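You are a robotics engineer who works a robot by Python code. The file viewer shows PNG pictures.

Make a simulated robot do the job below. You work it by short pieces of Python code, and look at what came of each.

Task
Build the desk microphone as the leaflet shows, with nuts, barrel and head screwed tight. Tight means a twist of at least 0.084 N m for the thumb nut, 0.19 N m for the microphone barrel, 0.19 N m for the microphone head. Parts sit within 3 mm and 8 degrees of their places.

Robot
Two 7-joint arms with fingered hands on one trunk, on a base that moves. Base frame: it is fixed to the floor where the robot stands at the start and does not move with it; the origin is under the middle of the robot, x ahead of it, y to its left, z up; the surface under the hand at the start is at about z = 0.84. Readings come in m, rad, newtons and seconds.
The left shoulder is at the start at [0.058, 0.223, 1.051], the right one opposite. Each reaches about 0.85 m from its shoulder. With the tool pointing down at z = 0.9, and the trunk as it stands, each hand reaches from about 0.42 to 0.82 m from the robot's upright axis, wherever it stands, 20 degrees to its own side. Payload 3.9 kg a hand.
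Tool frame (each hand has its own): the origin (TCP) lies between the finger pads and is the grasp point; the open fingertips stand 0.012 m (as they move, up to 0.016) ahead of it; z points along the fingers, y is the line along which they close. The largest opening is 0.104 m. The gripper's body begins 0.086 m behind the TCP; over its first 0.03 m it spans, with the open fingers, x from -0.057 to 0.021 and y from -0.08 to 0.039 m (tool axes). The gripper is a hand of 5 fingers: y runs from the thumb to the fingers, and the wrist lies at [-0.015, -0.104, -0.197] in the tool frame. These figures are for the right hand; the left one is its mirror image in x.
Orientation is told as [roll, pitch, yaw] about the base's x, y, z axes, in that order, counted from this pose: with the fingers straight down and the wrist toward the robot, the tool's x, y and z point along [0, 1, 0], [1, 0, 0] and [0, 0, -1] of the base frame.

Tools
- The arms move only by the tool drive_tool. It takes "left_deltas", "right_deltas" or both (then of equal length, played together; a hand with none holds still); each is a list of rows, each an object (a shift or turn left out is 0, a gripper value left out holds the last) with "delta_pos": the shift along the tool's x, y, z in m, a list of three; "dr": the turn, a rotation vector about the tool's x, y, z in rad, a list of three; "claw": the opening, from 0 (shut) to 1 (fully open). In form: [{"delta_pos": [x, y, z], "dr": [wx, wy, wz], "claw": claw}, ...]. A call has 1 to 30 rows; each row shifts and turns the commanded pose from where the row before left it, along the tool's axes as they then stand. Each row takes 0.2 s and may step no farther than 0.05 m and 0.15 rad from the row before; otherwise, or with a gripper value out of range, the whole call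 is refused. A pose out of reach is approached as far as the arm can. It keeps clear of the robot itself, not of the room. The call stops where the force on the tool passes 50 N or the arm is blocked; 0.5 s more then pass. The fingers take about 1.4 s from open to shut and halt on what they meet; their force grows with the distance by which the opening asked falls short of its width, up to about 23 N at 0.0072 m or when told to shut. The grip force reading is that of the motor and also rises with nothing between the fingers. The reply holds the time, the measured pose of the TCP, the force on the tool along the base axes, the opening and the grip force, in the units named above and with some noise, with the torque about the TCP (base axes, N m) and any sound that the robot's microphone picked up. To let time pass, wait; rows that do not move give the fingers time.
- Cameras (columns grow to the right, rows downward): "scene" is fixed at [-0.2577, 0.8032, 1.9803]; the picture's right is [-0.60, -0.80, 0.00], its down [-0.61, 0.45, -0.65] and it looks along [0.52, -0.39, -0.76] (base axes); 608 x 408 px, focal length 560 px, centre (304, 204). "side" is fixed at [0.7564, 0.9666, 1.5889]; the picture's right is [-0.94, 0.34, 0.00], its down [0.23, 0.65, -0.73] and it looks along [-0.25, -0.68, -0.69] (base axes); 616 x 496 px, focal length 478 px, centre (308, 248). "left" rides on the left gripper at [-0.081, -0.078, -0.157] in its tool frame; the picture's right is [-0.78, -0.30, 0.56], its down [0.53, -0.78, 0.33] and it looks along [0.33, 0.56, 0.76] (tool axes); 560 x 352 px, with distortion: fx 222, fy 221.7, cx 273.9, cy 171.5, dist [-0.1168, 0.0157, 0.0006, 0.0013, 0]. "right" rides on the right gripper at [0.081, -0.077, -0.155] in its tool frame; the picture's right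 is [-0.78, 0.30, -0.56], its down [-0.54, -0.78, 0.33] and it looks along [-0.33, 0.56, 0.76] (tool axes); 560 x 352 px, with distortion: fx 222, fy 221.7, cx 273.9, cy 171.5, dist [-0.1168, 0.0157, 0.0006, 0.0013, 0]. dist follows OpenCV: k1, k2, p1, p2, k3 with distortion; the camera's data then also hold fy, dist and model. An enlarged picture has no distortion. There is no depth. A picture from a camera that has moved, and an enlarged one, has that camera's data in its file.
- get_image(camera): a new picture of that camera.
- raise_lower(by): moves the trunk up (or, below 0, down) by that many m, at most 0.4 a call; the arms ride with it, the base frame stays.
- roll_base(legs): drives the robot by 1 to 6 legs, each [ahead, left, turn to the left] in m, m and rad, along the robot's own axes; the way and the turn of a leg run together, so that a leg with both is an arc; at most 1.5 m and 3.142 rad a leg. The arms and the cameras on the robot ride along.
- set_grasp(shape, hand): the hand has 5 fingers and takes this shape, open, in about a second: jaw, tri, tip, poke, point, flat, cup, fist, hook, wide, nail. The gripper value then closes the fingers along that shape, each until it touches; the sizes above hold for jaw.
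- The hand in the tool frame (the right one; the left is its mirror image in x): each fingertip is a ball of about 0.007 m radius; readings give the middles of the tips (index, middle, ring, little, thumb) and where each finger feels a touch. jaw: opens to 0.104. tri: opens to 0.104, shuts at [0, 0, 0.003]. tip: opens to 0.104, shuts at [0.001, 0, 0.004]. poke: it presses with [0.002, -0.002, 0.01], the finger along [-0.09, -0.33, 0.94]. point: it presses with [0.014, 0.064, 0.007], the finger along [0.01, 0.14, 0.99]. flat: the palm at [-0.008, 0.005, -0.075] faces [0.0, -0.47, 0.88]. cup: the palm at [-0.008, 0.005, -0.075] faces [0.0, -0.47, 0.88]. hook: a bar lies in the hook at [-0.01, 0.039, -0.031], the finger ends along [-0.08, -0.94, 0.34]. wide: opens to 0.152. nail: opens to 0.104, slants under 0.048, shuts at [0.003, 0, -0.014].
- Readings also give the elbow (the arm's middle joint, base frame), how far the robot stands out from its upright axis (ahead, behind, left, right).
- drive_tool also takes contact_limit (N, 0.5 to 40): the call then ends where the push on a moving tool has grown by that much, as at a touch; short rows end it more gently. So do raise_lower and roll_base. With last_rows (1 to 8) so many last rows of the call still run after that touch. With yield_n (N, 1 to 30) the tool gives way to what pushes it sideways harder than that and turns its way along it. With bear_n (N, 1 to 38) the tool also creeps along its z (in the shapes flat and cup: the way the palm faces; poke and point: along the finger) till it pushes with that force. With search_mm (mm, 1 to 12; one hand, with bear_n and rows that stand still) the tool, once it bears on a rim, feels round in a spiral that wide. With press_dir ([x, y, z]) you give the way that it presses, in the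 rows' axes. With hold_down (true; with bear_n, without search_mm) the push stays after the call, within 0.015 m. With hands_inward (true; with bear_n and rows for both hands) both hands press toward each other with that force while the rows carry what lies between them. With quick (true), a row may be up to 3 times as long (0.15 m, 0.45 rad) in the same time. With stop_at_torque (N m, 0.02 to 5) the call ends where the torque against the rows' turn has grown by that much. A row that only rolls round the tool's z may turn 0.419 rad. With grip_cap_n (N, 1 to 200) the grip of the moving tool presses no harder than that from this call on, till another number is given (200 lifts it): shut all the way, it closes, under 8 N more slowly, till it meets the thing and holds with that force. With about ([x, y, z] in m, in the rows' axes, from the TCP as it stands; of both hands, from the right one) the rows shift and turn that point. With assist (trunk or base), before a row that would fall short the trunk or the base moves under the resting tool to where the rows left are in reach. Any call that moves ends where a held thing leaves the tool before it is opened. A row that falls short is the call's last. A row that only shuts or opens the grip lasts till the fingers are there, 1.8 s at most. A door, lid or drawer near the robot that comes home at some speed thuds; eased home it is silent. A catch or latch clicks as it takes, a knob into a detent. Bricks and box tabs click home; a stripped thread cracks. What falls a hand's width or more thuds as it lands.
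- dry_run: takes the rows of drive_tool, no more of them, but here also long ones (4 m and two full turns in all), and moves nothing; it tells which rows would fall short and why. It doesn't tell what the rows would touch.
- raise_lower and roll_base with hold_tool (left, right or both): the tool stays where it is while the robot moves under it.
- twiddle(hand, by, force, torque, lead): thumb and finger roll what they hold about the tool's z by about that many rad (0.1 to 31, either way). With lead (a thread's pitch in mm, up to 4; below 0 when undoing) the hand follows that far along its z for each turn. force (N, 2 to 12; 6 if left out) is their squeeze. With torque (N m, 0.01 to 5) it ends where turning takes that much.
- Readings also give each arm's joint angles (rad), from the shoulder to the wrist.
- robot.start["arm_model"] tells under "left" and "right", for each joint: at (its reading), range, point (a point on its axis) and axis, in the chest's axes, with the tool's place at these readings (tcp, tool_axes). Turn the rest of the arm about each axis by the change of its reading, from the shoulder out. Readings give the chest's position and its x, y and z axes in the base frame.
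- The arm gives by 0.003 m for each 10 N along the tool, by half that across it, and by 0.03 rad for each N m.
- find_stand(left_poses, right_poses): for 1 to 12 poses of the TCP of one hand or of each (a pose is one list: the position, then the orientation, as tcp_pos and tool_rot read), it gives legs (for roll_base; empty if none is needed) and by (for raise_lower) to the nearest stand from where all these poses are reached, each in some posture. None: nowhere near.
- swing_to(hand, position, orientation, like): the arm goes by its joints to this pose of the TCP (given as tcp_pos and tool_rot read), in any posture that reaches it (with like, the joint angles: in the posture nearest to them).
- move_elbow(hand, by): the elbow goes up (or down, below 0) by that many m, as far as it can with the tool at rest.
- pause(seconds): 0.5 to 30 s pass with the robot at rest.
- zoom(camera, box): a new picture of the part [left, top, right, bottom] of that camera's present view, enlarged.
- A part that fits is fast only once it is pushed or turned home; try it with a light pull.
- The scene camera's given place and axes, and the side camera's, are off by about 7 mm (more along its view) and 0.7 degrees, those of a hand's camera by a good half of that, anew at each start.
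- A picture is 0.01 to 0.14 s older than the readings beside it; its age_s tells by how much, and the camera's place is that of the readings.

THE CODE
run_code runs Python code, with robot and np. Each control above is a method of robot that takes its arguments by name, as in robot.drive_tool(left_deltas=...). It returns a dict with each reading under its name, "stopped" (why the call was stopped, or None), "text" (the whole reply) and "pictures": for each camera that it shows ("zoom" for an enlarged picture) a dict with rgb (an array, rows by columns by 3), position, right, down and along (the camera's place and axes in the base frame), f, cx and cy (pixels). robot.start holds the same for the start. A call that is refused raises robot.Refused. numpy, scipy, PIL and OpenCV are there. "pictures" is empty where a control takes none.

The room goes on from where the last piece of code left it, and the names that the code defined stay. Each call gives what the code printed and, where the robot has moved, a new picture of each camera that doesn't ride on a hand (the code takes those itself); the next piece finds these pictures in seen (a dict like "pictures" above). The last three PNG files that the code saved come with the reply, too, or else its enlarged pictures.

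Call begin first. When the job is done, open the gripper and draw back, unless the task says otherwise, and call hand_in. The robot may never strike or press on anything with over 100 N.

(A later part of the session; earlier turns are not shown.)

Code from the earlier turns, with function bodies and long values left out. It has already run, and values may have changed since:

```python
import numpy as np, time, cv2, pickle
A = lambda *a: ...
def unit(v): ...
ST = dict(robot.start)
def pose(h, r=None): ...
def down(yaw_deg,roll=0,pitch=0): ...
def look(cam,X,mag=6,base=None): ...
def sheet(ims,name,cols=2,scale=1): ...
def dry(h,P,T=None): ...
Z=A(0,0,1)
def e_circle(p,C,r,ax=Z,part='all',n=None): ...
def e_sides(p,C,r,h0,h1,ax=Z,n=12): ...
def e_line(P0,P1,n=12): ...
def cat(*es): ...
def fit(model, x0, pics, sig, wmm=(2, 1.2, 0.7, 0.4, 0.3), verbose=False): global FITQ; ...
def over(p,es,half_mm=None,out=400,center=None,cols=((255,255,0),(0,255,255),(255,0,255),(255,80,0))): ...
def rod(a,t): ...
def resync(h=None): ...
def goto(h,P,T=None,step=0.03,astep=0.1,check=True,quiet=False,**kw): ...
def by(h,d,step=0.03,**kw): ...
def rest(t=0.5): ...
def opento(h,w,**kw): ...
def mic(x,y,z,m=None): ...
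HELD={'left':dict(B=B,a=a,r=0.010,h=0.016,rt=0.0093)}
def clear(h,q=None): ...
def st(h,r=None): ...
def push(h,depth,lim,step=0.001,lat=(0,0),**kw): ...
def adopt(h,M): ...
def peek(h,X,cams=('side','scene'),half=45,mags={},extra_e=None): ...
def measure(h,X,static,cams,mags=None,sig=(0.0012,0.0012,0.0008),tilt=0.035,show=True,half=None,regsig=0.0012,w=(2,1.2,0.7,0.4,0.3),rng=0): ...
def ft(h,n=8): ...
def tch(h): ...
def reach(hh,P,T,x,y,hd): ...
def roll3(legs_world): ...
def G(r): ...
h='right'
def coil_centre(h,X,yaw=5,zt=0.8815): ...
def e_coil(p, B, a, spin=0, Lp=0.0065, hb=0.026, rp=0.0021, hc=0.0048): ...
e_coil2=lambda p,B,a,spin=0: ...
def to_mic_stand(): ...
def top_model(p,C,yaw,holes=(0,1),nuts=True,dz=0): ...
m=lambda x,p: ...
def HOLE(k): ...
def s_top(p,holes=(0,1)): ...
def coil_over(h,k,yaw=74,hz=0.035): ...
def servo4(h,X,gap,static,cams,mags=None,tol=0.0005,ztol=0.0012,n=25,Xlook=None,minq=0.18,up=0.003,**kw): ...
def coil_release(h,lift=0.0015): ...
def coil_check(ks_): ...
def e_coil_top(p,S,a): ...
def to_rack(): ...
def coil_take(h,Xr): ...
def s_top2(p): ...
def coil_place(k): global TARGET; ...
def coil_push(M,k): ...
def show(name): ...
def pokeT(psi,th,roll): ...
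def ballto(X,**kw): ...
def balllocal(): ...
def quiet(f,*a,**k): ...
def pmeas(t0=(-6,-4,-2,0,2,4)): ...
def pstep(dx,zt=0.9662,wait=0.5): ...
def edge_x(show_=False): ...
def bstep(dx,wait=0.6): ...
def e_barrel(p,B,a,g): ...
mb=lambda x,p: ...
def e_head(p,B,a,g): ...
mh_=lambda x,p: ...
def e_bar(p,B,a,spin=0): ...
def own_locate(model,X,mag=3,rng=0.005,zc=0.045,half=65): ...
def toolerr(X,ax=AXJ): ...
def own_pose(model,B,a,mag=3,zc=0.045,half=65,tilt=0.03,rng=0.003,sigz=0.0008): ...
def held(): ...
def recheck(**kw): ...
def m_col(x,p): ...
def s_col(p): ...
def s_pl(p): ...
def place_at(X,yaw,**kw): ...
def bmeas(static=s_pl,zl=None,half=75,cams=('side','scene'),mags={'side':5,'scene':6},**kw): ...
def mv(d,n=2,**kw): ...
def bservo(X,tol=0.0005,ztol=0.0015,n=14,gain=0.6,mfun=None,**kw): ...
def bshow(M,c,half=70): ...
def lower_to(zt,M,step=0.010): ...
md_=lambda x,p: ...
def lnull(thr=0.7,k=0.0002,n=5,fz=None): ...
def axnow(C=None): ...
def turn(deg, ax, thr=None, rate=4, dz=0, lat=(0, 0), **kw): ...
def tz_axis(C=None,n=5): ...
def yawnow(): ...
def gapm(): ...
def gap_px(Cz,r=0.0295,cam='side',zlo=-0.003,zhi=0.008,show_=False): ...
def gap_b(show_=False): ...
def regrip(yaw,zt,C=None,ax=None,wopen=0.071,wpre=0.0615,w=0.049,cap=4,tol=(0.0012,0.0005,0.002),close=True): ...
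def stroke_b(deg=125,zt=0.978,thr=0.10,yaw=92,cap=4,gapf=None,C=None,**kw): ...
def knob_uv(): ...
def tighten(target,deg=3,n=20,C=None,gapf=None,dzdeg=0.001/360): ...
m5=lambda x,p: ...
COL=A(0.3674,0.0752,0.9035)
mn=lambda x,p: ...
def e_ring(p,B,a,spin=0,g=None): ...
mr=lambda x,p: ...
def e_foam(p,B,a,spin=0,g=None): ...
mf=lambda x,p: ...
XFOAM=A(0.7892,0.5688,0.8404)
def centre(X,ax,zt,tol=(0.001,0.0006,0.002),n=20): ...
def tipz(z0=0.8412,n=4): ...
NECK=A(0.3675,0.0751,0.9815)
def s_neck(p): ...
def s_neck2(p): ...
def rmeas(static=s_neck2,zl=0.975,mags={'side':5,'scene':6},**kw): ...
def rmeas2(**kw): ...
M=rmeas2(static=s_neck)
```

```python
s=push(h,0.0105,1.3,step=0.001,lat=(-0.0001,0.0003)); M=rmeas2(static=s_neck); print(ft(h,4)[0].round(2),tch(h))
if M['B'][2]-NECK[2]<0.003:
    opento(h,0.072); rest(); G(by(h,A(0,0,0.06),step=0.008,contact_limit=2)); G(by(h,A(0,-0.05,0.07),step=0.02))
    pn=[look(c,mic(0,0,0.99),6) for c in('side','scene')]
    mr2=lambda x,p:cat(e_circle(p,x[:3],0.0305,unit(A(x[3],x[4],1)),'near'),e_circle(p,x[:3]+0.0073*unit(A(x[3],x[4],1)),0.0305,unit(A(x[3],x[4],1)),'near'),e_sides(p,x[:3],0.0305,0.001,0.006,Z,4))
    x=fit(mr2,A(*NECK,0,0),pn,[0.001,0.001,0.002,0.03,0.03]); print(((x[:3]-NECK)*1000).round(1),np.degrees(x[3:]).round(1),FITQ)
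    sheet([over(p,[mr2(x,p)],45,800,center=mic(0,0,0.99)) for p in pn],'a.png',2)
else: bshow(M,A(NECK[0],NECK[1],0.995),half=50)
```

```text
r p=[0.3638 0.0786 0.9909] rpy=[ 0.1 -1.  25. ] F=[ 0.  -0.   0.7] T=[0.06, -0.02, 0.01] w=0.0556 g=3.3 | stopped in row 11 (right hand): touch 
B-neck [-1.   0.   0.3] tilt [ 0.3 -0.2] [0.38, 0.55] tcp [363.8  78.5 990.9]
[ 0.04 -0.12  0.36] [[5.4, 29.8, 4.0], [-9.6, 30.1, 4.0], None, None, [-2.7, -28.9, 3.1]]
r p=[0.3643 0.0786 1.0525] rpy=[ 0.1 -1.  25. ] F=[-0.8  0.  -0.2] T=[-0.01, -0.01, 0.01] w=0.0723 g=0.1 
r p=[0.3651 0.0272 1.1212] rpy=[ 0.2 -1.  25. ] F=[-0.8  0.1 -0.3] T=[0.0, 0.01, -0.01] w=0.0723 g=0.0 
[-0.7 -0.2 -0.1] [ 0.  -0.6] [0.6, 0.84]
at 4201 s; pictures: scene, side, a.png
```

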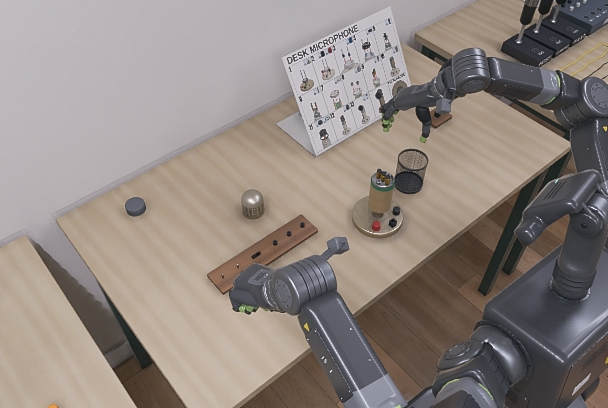

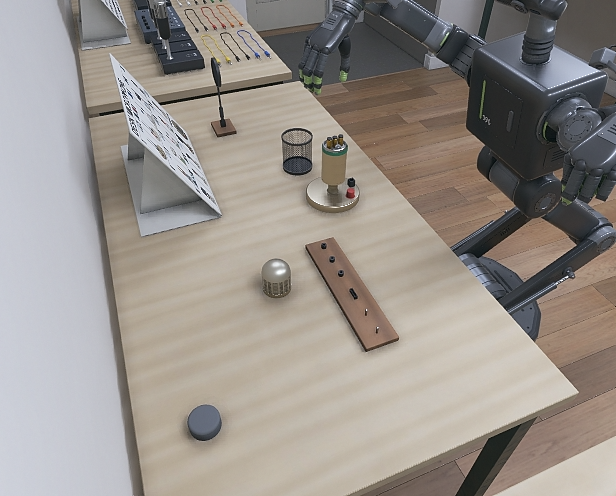

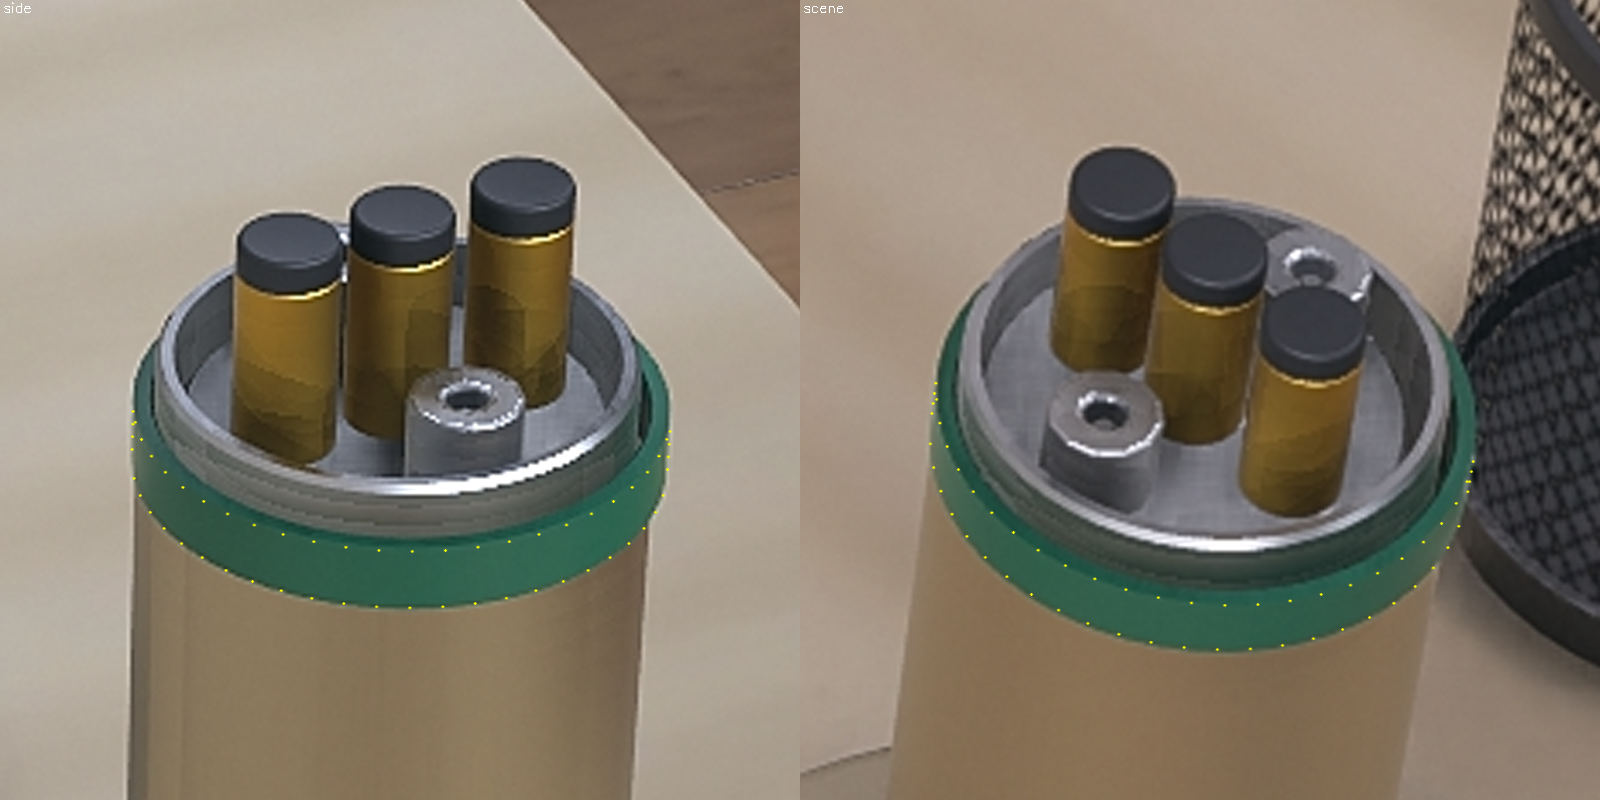

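```python
for b in ((-0.01,0.42,0.6),(-0.01,0.50,0.55),(-0.03,0.50,0.6),(-0.01,0.55,0.45)):
    print(b,[(y_,np.round(reach(h,XFOAM+Z*0.015,down(y_),*b),2).tolist(),np.round(reach(h,XFOAM+Z*0.09,down(y_),*b),2).tolist()) for y_ in (0,20,40)])
print(ST['stands out'])
```

```text
(-0.01, 0.42, 0.6) [(0, [0.0, 0.74, 0.81], [0.0, 0.73, 0.76]), (20, [0.0, 0.81, 0.86], [0.0, 0.78, 0.82]), (40, [0.0, 0.74, 0.78], [0.0, 0.69, 0.72])]
(-0.01, 0.5, 0.55) [(0, [0.0, 0.73, 1.01], [0.2, 0.76, 0.97]), (20, [0.0, 0.82, 1.02], [0.1, 0.86, 0.98]), (40, [0.0, 0.88, 0.91], [0.0, 0.83, 0.87])]
(-0.03, 0.5, 0.6) [(0, [0.0, 0.74, 0.94], [0.0, 0.77, 0.9]), (20, [0.0, 0.83, 0.95], [0.0, 0.86, 0.91]), (40, [0.0, 0.79, 0.83], [0.0, 0.74, 0.78])]
(-0.01, 0.55, 0.45) [(0, [0.0, 0.75, 0.98], [0.2, 0.78, 0.94]), (20, [0.0, 0.84, 0.97], [0.1, 0.88, 0.93]), (40, [0.0, 0.8, 0.84], [0.0, 0.76, 0.79])]
[0.615, 0.424, 0.542, 0.438]
at 4201 s; pictures: none, as the robot has not moved
```

```python
r=roll3([(-0.17,0.48,0.4),(-0.03,0.50,0.6)]); resync(); print(st(h))
G(goto(h,A(0.66,0.62,1.04),down(25))); G(goto(h,XFOAM+Z*0.07,down(20),step=0.02)); print(ST['right_joint angles'],clear(h))
x,im=own_locate(e_foam,XFOAM,mag=3,zc=0.01,half=45,rng=0.005); print(x.round(4),FITQ)
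sheet([im]+peek(h,XFOAM+Z*0.03,('side','scene'),half=70,mags={'side':4,'scene':5}),'a.png',3)
```

```text
base [-0.024, 0.5086, 0.609] None 
r p=[0.4558 0.7662 1.1215] rpy=[ 0.1 -0.9 60.3] F=[-0.  -0.1 -0. ] T=[0.03, 0.0, 0.01] w=0.0723 g=0.0
r p=[0.6622 0.6185 1.0387] rpy=[ 0.2  0.1 25.2] F=[0.3 1.8 0.6] T=[-0.01, -0.01, 0.03] w=0.0723 g=0.0 
r p=[0.7876 0.5681 0.909 ] rpy=[ 0.2 -0.1 20.2] F=[ 0.4 -0.4  0.6] T=[0.02, -0.01, 0.01] w=0.0723 g=0.1 
[1.922, 0.813, -1.73, 1.023, 1.379, -1.038, 0.541] head 125mm
[0.7877 0.5709 0.8406] [1.0]
at 4213 s; pictures: scene, side, a.png
```

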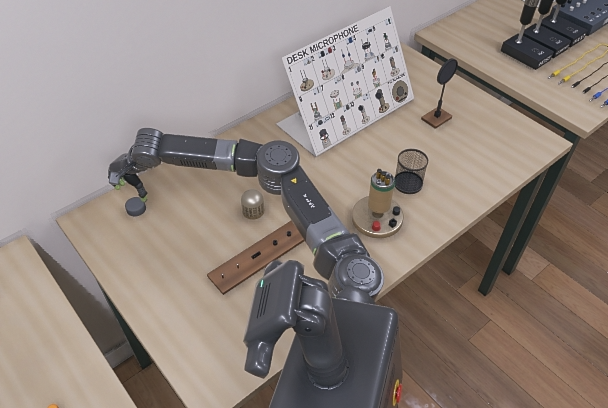

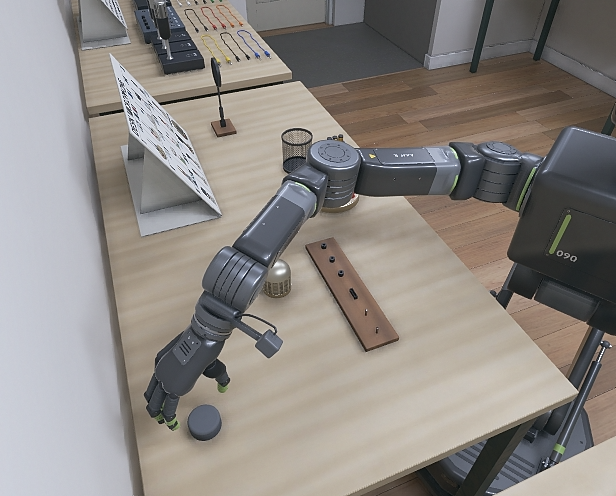

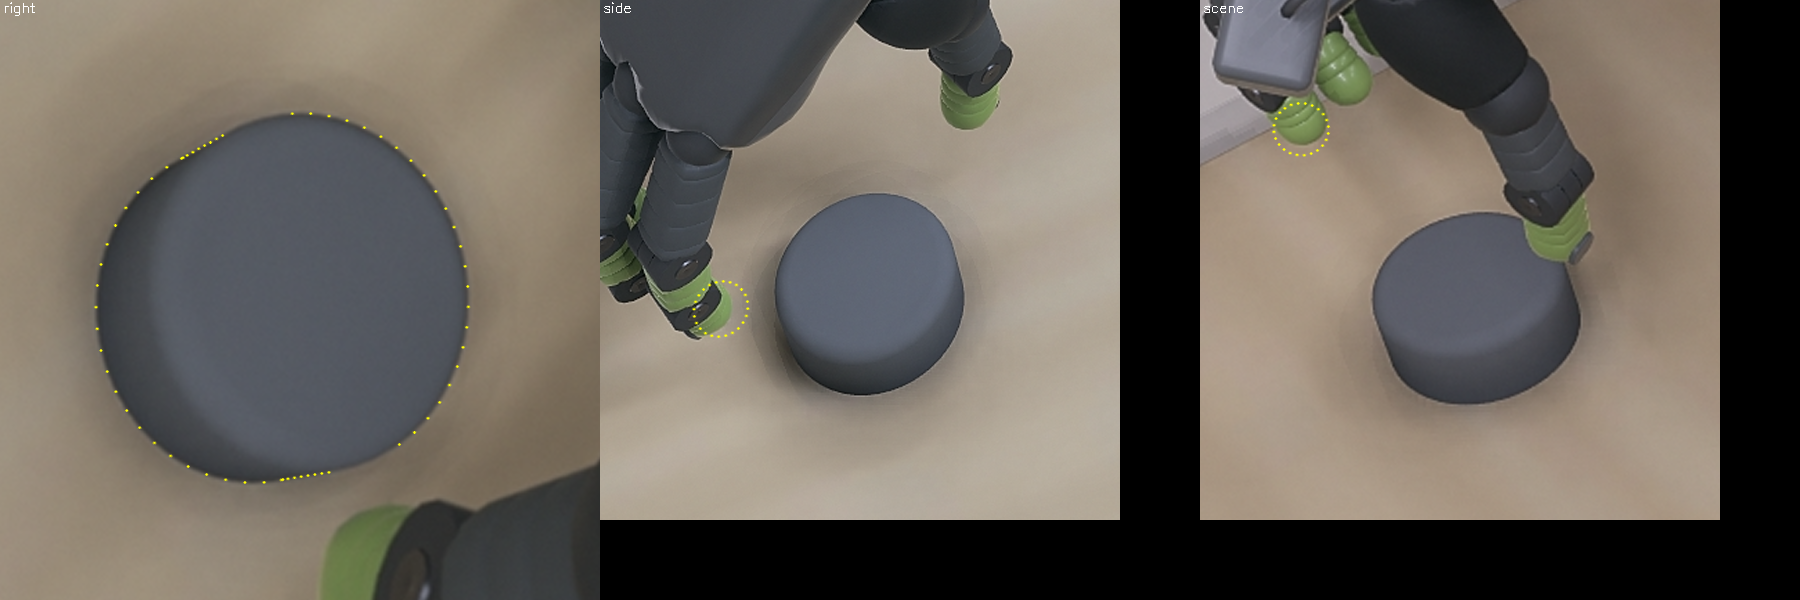

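```python
XF0=x.copy(); AXF=A(-0.003,0.001,0); T=down(20)
G(goto(h,A(XF0[0],XF0[1],0.880)-T@AXF,T,step=0.008,contact_limit=3)); rest()
x,im=own_locate(e_foam,XF0,mag=3,zc=0.01,half=45,rng=0.003); print(x.round(4),FITQ); XF0=x
G(goto(h,A(XF0[0],XF0[1],0.858)-T@AXF,T,step=0.005,contact_limit=2)); rest()
x,im=own_locate(e_foam,XF0,mag=3,zc=0.01,half=45,rng=0.003); print(x.round(4),FITQ); XF0=x
print(centre(XF0,AXF,0.8565,tol=(0.0012,0.0008,0.0012)))
opento(h,0.054); opento(h,0.043,grip_cap_n=3); rest(1.0); print(st(h),tch(h))
x,im0=own_locate(e_foam,XF0,mag=3,zc=0.01,half=45,rng=0.003); print(x.round(4),FITQ)
P,T=pose(h); HELD[h]=dict(B=T.T@(x-P),a=T.T@Z,r=0.0259,h=0.021,model=e_foam); print(HELD[h]['B'].round(4))
mv(A(0,0,0.012),n=5); rest(); print(st(h),tch(h)); im1=recheck(zc=0.01,half=45,sigz=0.001,tilt=0.03)
sheet([im0,im1]+peek(h,XFOAM+Z*0.015,('side',),half=55,mags={'side':5,'scene':6}),'a.png',3)
```

```text
r p=[0.7852 0.5734 0.8778] rpy=[ 0.2 -0.1 19.7] F=[0.  0.4 0.3] T=[0.0, 0.01, 0.01] w=0.0723 g=0.0 
[0.7883 0.5687 0.8409] [0.99]
r p=[0.7858 0.5721 0.8557] rpy=[ 0.1 -0.1 19.7] F=[-0.7 -0.9 -0.4] T=[0.0, -0.03, -0.01] w=0.0723 g=0.0 
[0.7895 0.5693 0.8413] [0.8]
(4, array([0.4, 0.2, 0.9]))
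r p=[0.7875 0.5713 0.8576] rpy=[ 0.1 -0.1 19.7] F=[-0.2  0.2  0.4] T=[-0.02, 0.03, 0.0] w=0.0465 g=3.0 [[4.2, 25.7, 4.2], [-10.1, 25.1, 3.8], None, None, [-1.0, -26.0, 3.4]]
[0.7883 0.5696 0.8415] [0.45]
[-0.0019  0.0002  0.0161]
r p=[0.7874 0.5718 0.8678] rpy=[ 0.1  0.  20.2] F=[ 0.3 -0.1 -0.1] T=[-0.01, 0.02, -0.01] w=0.0472 g=3.5 [[5.2, 24.9, 4.2], [-10.0, 24.8, 3.3], None, None, [0.0, -26.7, 2.6]]
in hand: shift [ 1.   3.4 -0.5] tilt change [ 0.3 -1.7  0. ] [0.45]
at 4229 s; pictures: scene, side, a.png
```

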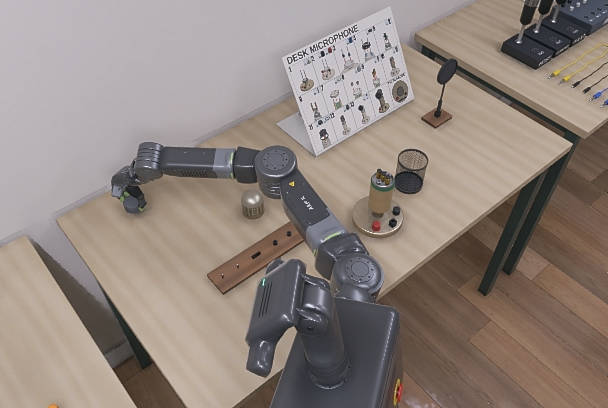

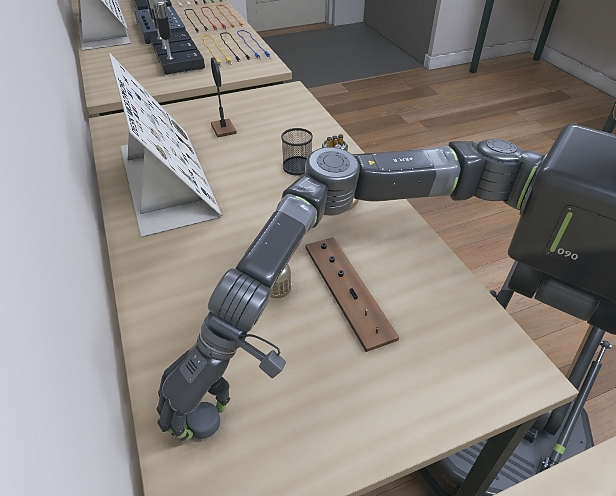

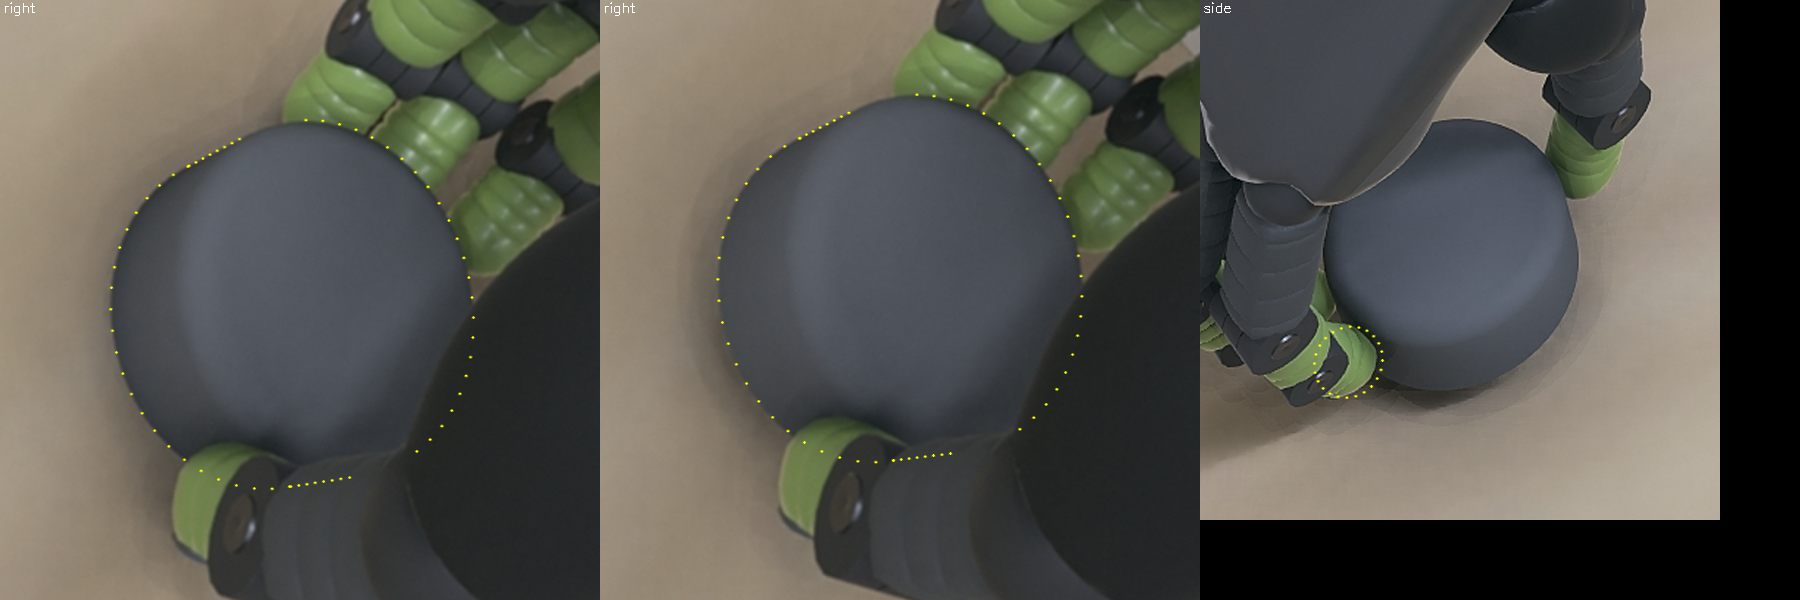

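```python
G(by(h,A(0,0,0.05),step=0.012)); G(goto(h,A(0.68,0.60,1.04),down(35),step=0.025)); G(goto(h,A(0.53,0.66,1.125),down(80),step=0.025,astep=0.08)); print(tch(h),ST['right_joint angles'])
r=roll3([(-0.17,0.46,0.2),(-0.175,0.085,0.0)]); resync(); print(st(h),tch(h))
Tt=rod(A(np.sin(np.radians(68)),-np.cos(np.radians(68)),0),np.radians(58))@down(68); print(Tt[:,2].round(2))
print(dry(h,A(0.40,-0.06,1.18),Tt)['text'].split('\n')[0])
```

```text
r p=[0.7864 0.5721 0.9184] rpy=[ 0.1  0.  20.2] F=[-0.3 -0.1  0.4] T=[0.0, 0.0, 0.0] w=0.0471 g=3.0 
r p=[0.6786 0.5989 1.0417] rpy=[ 0.1  0.3 35. ] F=[-0.7  0.   0. ] T=[-0.01, -0.01, 0.0] w=0.0455 g=3.4 
r p=[0.5311 0.6599 1.1245] rpy=[-0.1  0.  79.6] F=[-0.3  0.4 -0.5] T=[-0.01, 0.01, -0.01] w=0.0455 g=2.5 
[[4.1, 24.9, 4.1], [-9.9, 25.2, 4.8], None, None, [-0.6, -26.1, 3.4]] [2.225, 0.785, -1.428, 1.422, 1.894, -1.443, -0.031]
base [-0.176, 0.0758, 0.01] None 
r p=[ 0.3683 -0.1107  1.1235] rpy=[-0.1 -0.1 45.2] F=[ 0.1 -0.2 -0.2] T=[-0.01, 0.02, 0.01] w=0.0455 g=3.3 [[4.8, 24.4, 3.7], [-10.1, 25.6, 3.8], None, None, [-0.4, -26.0, 4.2]]
[ 0.32  0.79 -0.53]
every row is in reach
at 4243 s; pictures: scene, side
```

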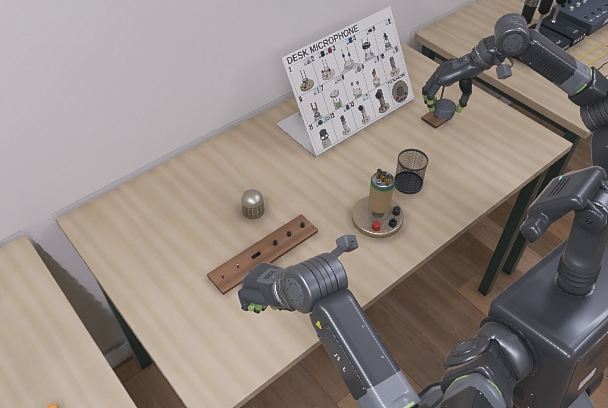

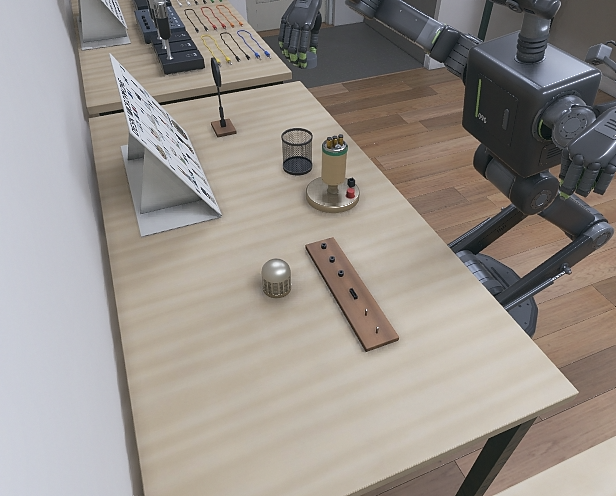

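```python
G(goto(h,A(0.40,-0.05,1.16),Tt,astep=0.07)); rest(); print(clear(h),tch(h))
B,a=held(); p=look('side',B,6)
sheet([over(p,[e_line(B,B+Z*0.0001,2)],45,900,center=B),over(p,[e_circle(p,B,0.0259,a),e_circle(p,B,0.022,a)],45,900,center=B)],'a.png',2)
```

```text
r p=[ 0.4018 -0.049   1.1597] rpy=[ -0.3 -58.2  68.3] F=[-0.4 -0.8  0.3] T=[-0.01, -0.02, 0.01] w=0.0454 g=3.2 
table 144mm [[4.9, 24.6, 3.6], [-10.4, 24.8, 4.0], None, None, [-0.9, -26.0, 2.6]]
at 4248 s; pictures: scene, side, a.png
```

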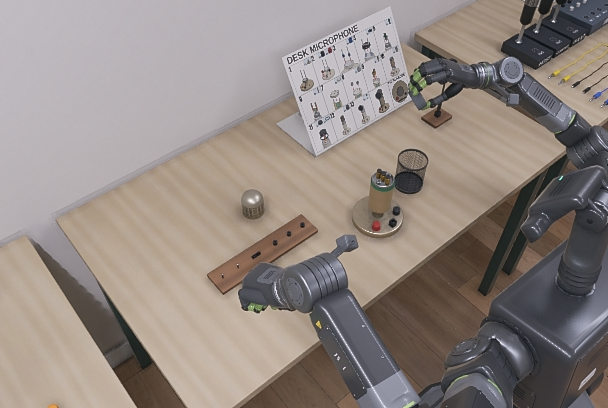

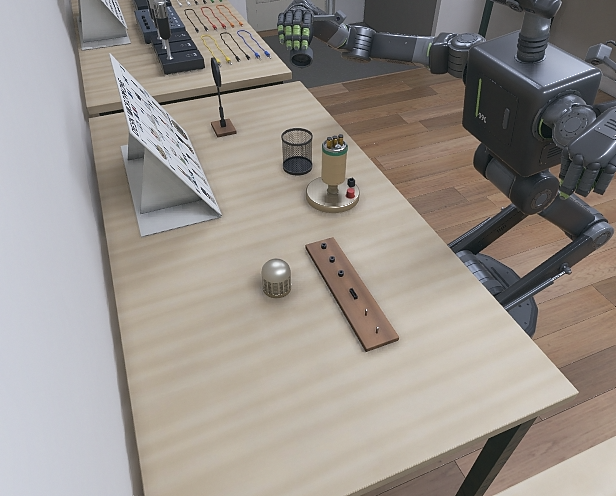

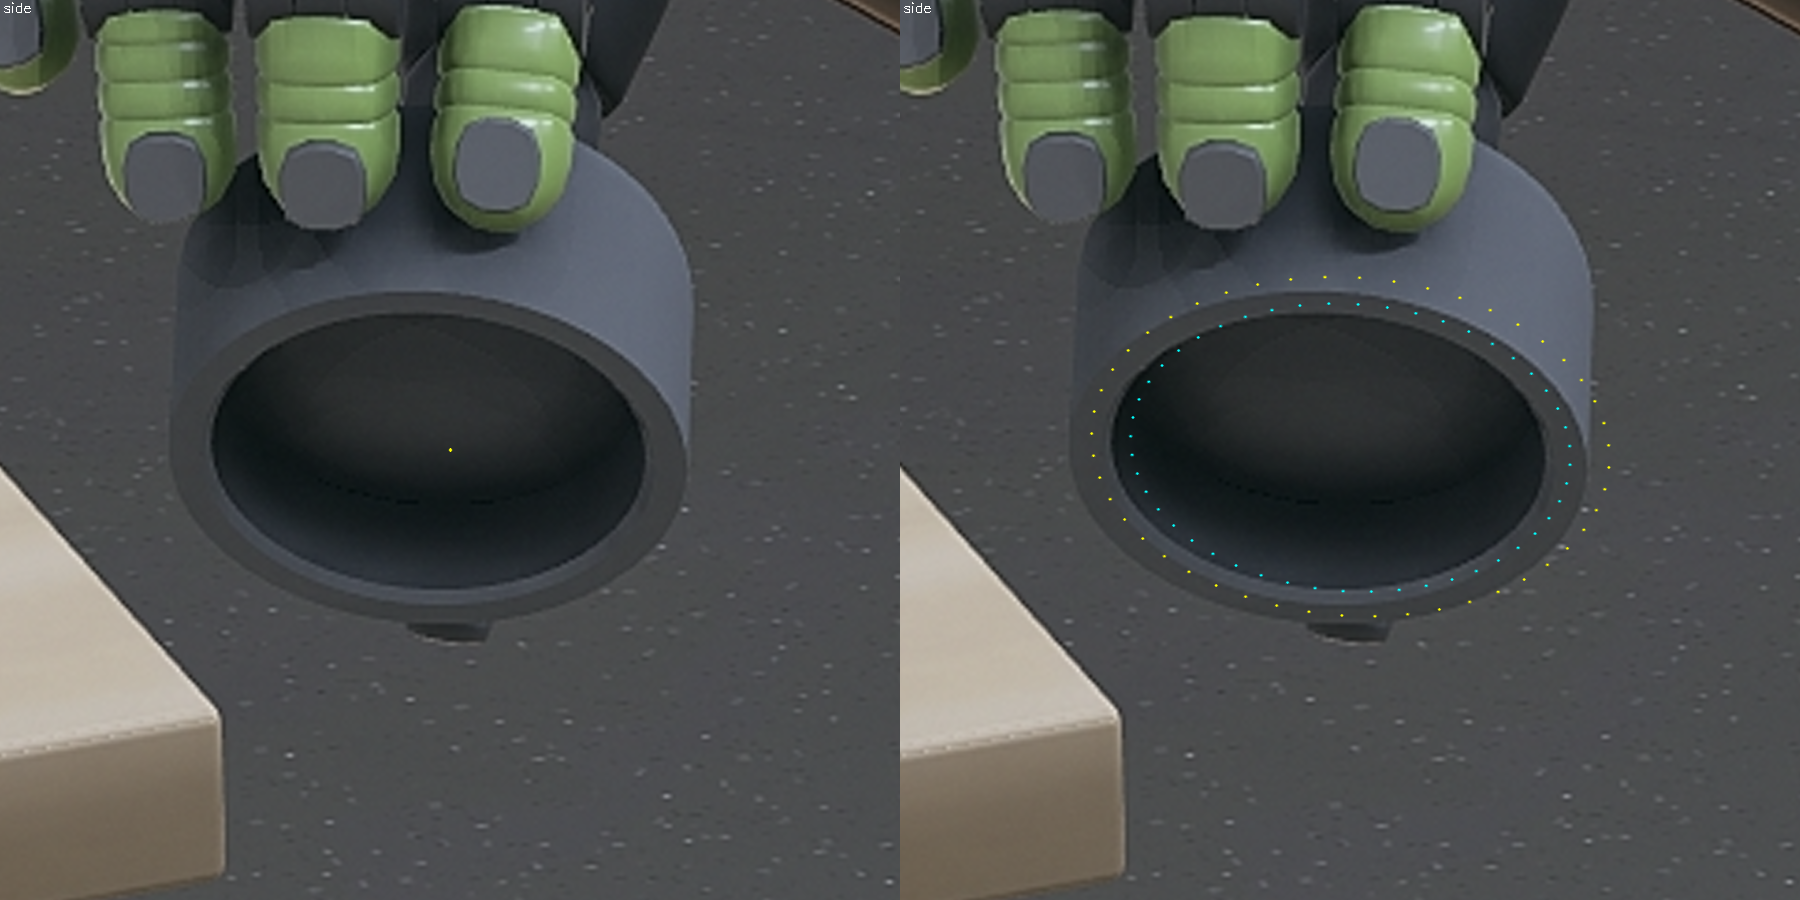

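```python
G(goto(h,A(0.37,-0.03,1.115),down(25),astep=0.07)); rest()
HELD[h]['B']=A(-0.0025,0.001,0.016); HELD[h]['a']=A(0,0,-1.)
im=recheck(zc=0.01,half=45,sigz=0.001,tilt=0.03); print(HELD[h]['B'].round(4),np.degrees(HELD[h]['a'][:2]).round(1))
place_at(NECK+Z*0.07,25,step=0.015,astep=0.05); place_at(NECK+Z*0.043,25,step=0.006); rest()
RINGC=NECK+A(-0.0007,-0.0002,0)
def s_rn(p): return cat(e_sides(p,NECK,0.0295,-0.05,-0.004,Z,12),e_circle(p,COL-Z*0.0051,0.0295,Z,'near'),e_circle(p,RINGC,0.0305,Z,'near'),e_circle(p,NECK+Z*0.014,0.0254,Z,'near'))
def fmeas(static=s_rn,tilt=0.03,**kw):
    M=measure(h,A(NECK[0],NECK[1],0.975),static,('side','scene'),{'side':5,'scene':6},half=60,rng=0.003,tilt=tilt,**kw)
    print('B-neck',((M['B']-NECK)*1000).round(1),'tilt',np.degrees(M['a'][:2]).round(1),M['q'],M['regq'],'tcp',(pose(h)[0]*1000).round(1)); return M
M=fmeas(); bshow(M,A(NECK[0],NECK[1],1.01),half=55)
```

```text
r p=[ 0.3691 -0.029   1.1166] rpy=[-0.3  0.1 24.9] F=[-0.1 -0.3  0.1] T=[-0.01, -0.01, -0.01] w=0.0452 g=3.2 
in hand: shift [-0.  -1.7  0.2] tilt change [-0.3  0.1  0. ] [0.46]
[-0.0025 -0.0007  0.0162] [-0.3  0.1]
r p=[0.3663 0.0772 1.0677] rpy=[-0.3  0.1 24.9] F=[ 0.4 -0.4  0.1] T=[-0.03, -0.04, 0.02] w=0.0452 g=3.2 
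r p=[0.3672 0.0762 1.0406] rpy=[-0.3  0.1 24.9] F=[-0.1  1.  -0.8] T=[0.0, 0.07, -0.02] w=0.0452 g=2.8 
B-neck [ 2.2 -0.9 43. ] tilt [-0.6  0.8] [0.42, 0.63] [0.86, 0.87] tcp [ 367.3   76.4 1040.5]
at 4257 s; pictures: scene, side, a.png
```

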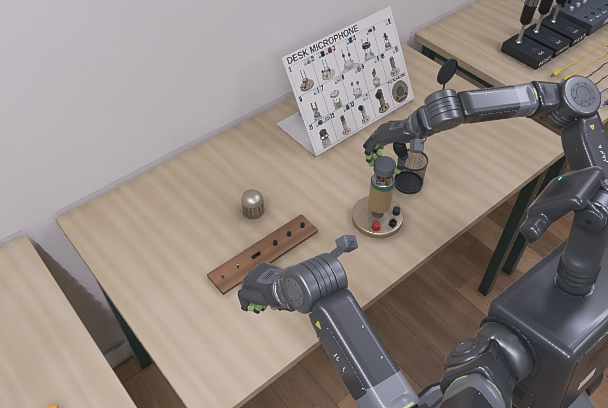

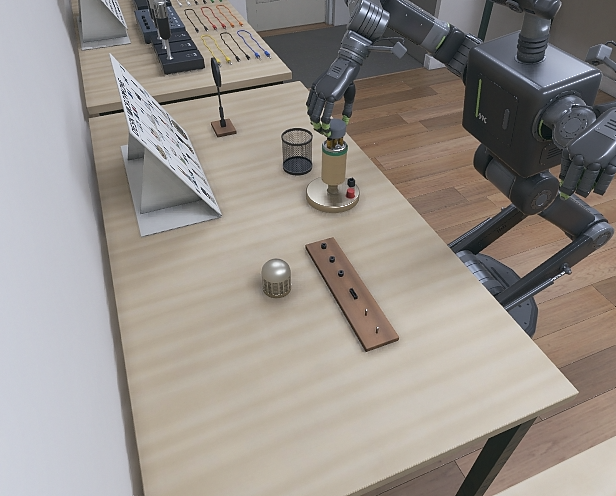

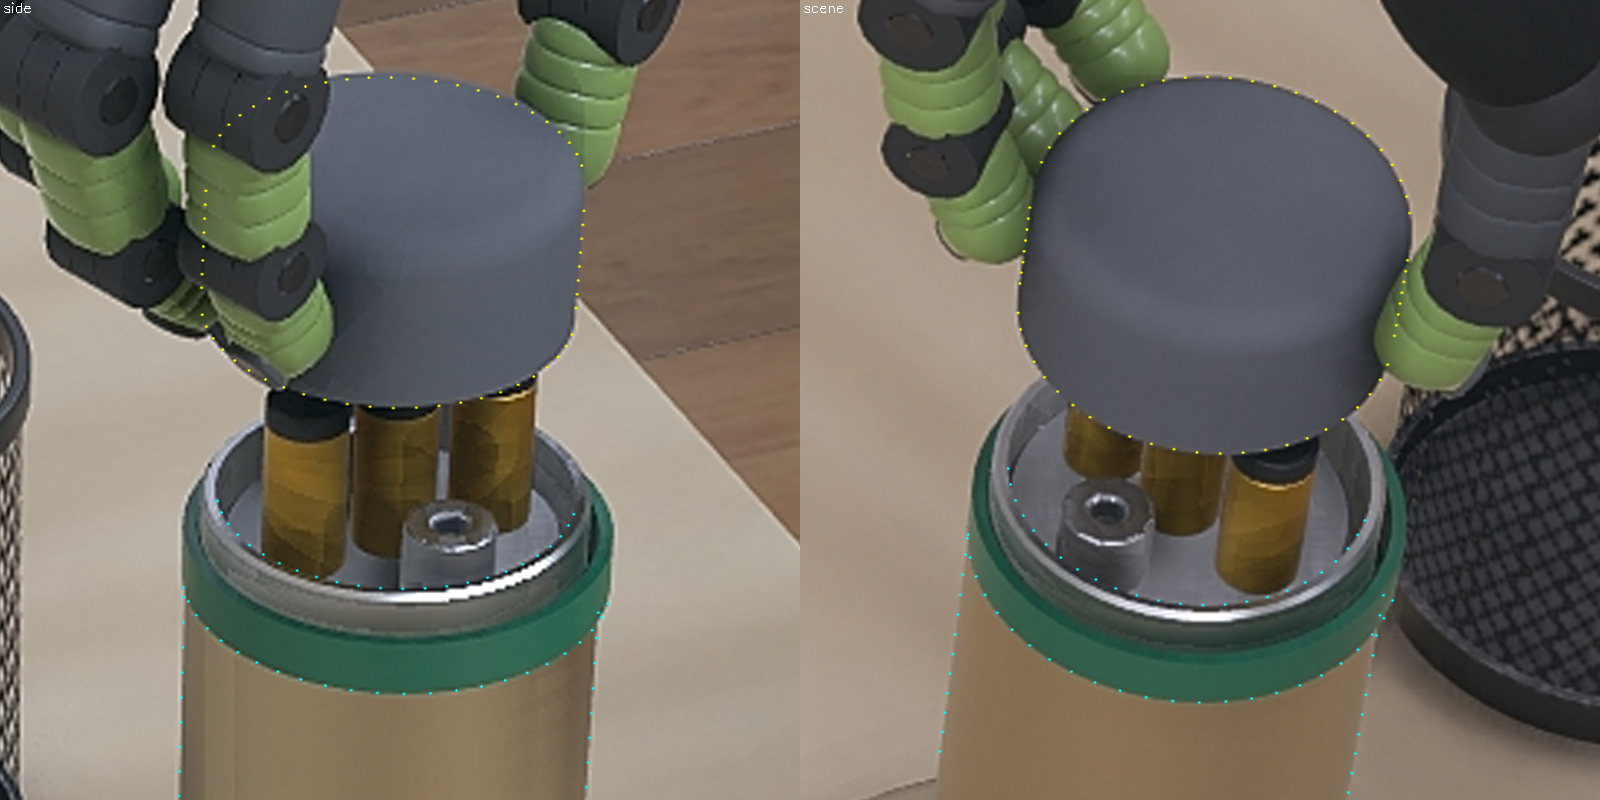

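```python
print(HOLE(0)); adopt(h,M)
XT=A(0.3676,0.0754,0)
M=bservo(XT+Z*(NECK[2]+0.0375),tol=0.0005,ztol=0.0013,gain=0.4,n=25,mfun=fmeas,tilt=0.02)
s=push(h,0.011,1.2,step=0.001); M=fmeas(tilt=0.02); print(ft(h,4)[0].round(2)); bshow(M,A(NECK[0],NECK[1],1.005),half=50)
```

```text
[0.3676 0.0761 0.9887]
B-neck [ 2.  -0.8 43.1] tilt [-0.5  1.2] [0.41, 0.63] [0.87, 0.87] tcp [ 367.2   76.4 1040.5]
B-neck [ 1.  -0.6 39.3] tilt [-0.   1.7] [0.57, 0.28] [0.87, 0.88] tcp [ 366.8   77.6 1037. ]
B-neck [ 0.9  1.4 39.7] tilt [-0.5  1. ] [0.45, 0.57] [0.88, 0.87] tcp [ 367.    79.2 1036. ]
B-neck [ 0.8  1.1 37.7] tilt [-0.9  0.7] [0.44, 0.59] [0.88, 0.89] tcp [ 365.9   78.1 1035. ]
B-neck [ 0.2  0.6 37.9] tilt [-0.6  1.1] [0.46, 0.6] [0.89, 0.88] tcp [ 365.5   77.6 1035.1]
r p=[0.3649 0.0784 1.0243] rpy=[-0.4  0.1 25. ] F=[0.1 0.  0. ] T=[0.0, 0.01, 0.01] w=0.0452 g=3.1 | None 
B-neck [-0.5  0.9 26.9] tilt [-1.   0.6] [0.42, 0.58] [0.83, 0.89] tcp [ 364.9   78.4 1024.3]
[ 0.24 -0.04 -0.19]
at 4267 s; pictures: scene, side, a.png
```

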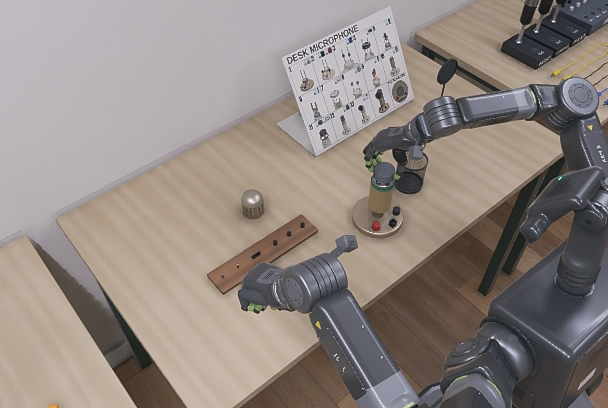

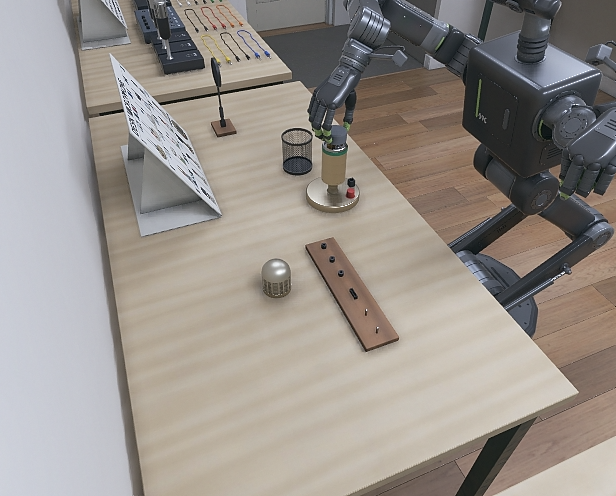

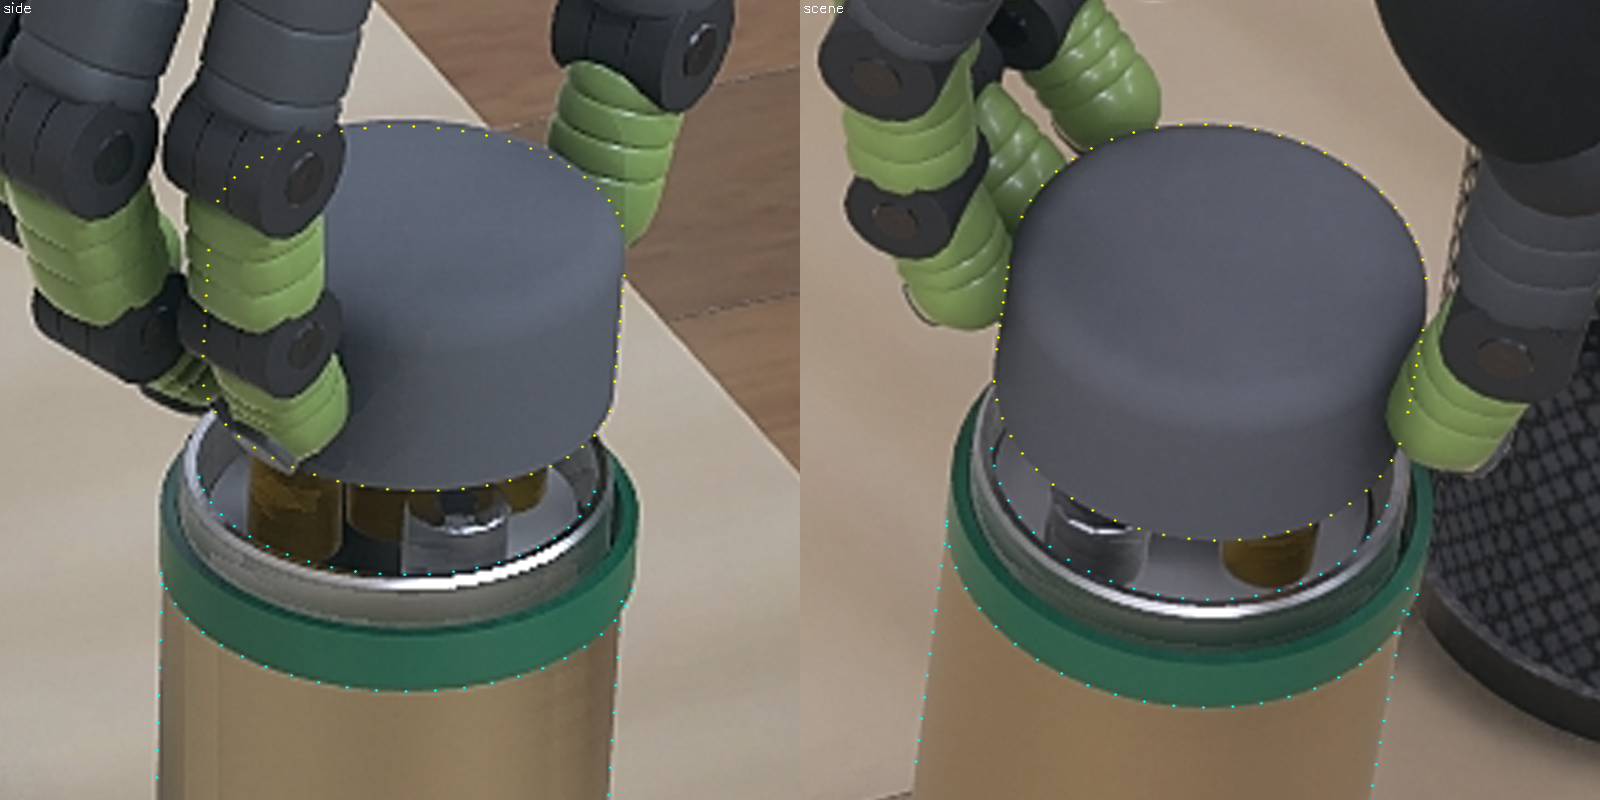

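```python
M=bservo(XT+Z*(NECK[2]+0.0245),tol=0.0004,ztol=0.0012,gain=0.35,n=15,mfun=fmeas,tilt=0.02)
s=push(h,0.007,1.2,step=0.0007); M=fmeas(tilt=0.02); print(ft(h,4)[0].round(2),tch(h)); bshow(M,A(NECK[0],NECK[1],1.005),half=50)
```

```text
B-neck [-0.5  0.9 27. ] tilt [-0.9  0.8] [0.42, 0.59] [0.82, 0.89] tcp [ 364.9   78.4 1024.4]
B-neck [-1.7  0.6 24.3] tilt [-0.2  1.5] [0.59, 0.32] [0.84, 0.89] tcp [ 363.6   77.3 1022.9]
B-neck [ 0.4  1.4 24.8] tilt [-0.8  0.8] [0.45, 0.52] [0.84, 0.9] tcp [ 365.4   77.2 1023.3]
B-neck [ 0.2 -0.8 24.4] tilt [-0.2  1.6] [0.57, 0.3] [0.84, 0.91] tcp [ 365.9   78.  1023.5]
B-neck [ 0.5 -0.2 24.4] tilt [-0.2  1.6] [0.6, 0.32] [0.84, 0.89] tcp [ 366.1   78.3 1023.4]
B-neck [ 0.4 -0.3 24.4] tilt [-0.2  1.7] [0.58, 0.31] [0.84, 0.88] tcp [ 366.    78.3 1023.4]
B-neck [-0.5  1.4 24.7] tilt [-0.7  1.1] [0.47, 0.52] [0.82, 0.87] tcp [ 364.2   77.7 1021.9]
B-neck [-0.5 -0.6 25. ] tilt [-0.2  1.7] [0.62, 0.27] [0.85, 0.88] tcp [ 366.3   77.7 1022.1]
B-neck [-0.6 -0.6 25. ] tilt [-0.2  1.6] [0.59, 0.28] [0.84, 0.88] tcp [ 366.2   77.7 1022.1]
B-neck [ 0.8  1.6 25. ] tilt [-1.1  0.7] [0.41, 0.56] [0.85, 0.88] tcp [ 366.2   78.2 1022.3]
B-neck [ 0.7  1.6 25.2] tilt [-0.6  1. ] [0.42, 0.56] [0.86, 0.88] tcp [ 366.2   78.2 1022.3]
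B-neck [ 0.9  0.2 24.1] tilt [-0.3  1.3] [0.56, 0.45] [0.83, 0.89] tcp [ 366.    77.4 1021.2]
B-neck [ 0.8  0.1 24.1] tilt [-0.2  1.4] [0.62, 0.39] [0.84, 0.89] tcp [ 366.    77.4 1021.2]
B-neck [ 0.5  1.5 24.2] tilt [-0.8  0.9] [0.46, 0.51] [0.84, 0.88] tcp [ 365.2   78.4 1021.4]
B-neck [ 0.3 -0.9 23.6] tilt [-0.3  1.5] [0.6, 0.26] [0.84, 0.9] tcp [ 366.    76.3 1020.3]
not settled
r p=[0.3653 0.0781 1.0197] rpy=[-0.4  0.1 25. ] F=[ 0.2 -0.1  0.1] T=[0.01, 0.02, 0.0] w=0.0452 g=3.1 | stopped in row 8 (right hand): touch 
B-neck [-0.4 -0.2 21.2] tilt [0.2 1.3] [0.58, 0.25] [0.82, 0.86] tcp [ 365.3   78.1 1019.7]
[-0.14  0.03  0.4 ] [[4.4, 25.2, 3.9], [-9.2, 24.5, 4.3], None, None, [-1.4, -24.6, 3.6]]
at 4291 s; pictures: scene, side, a.png
```

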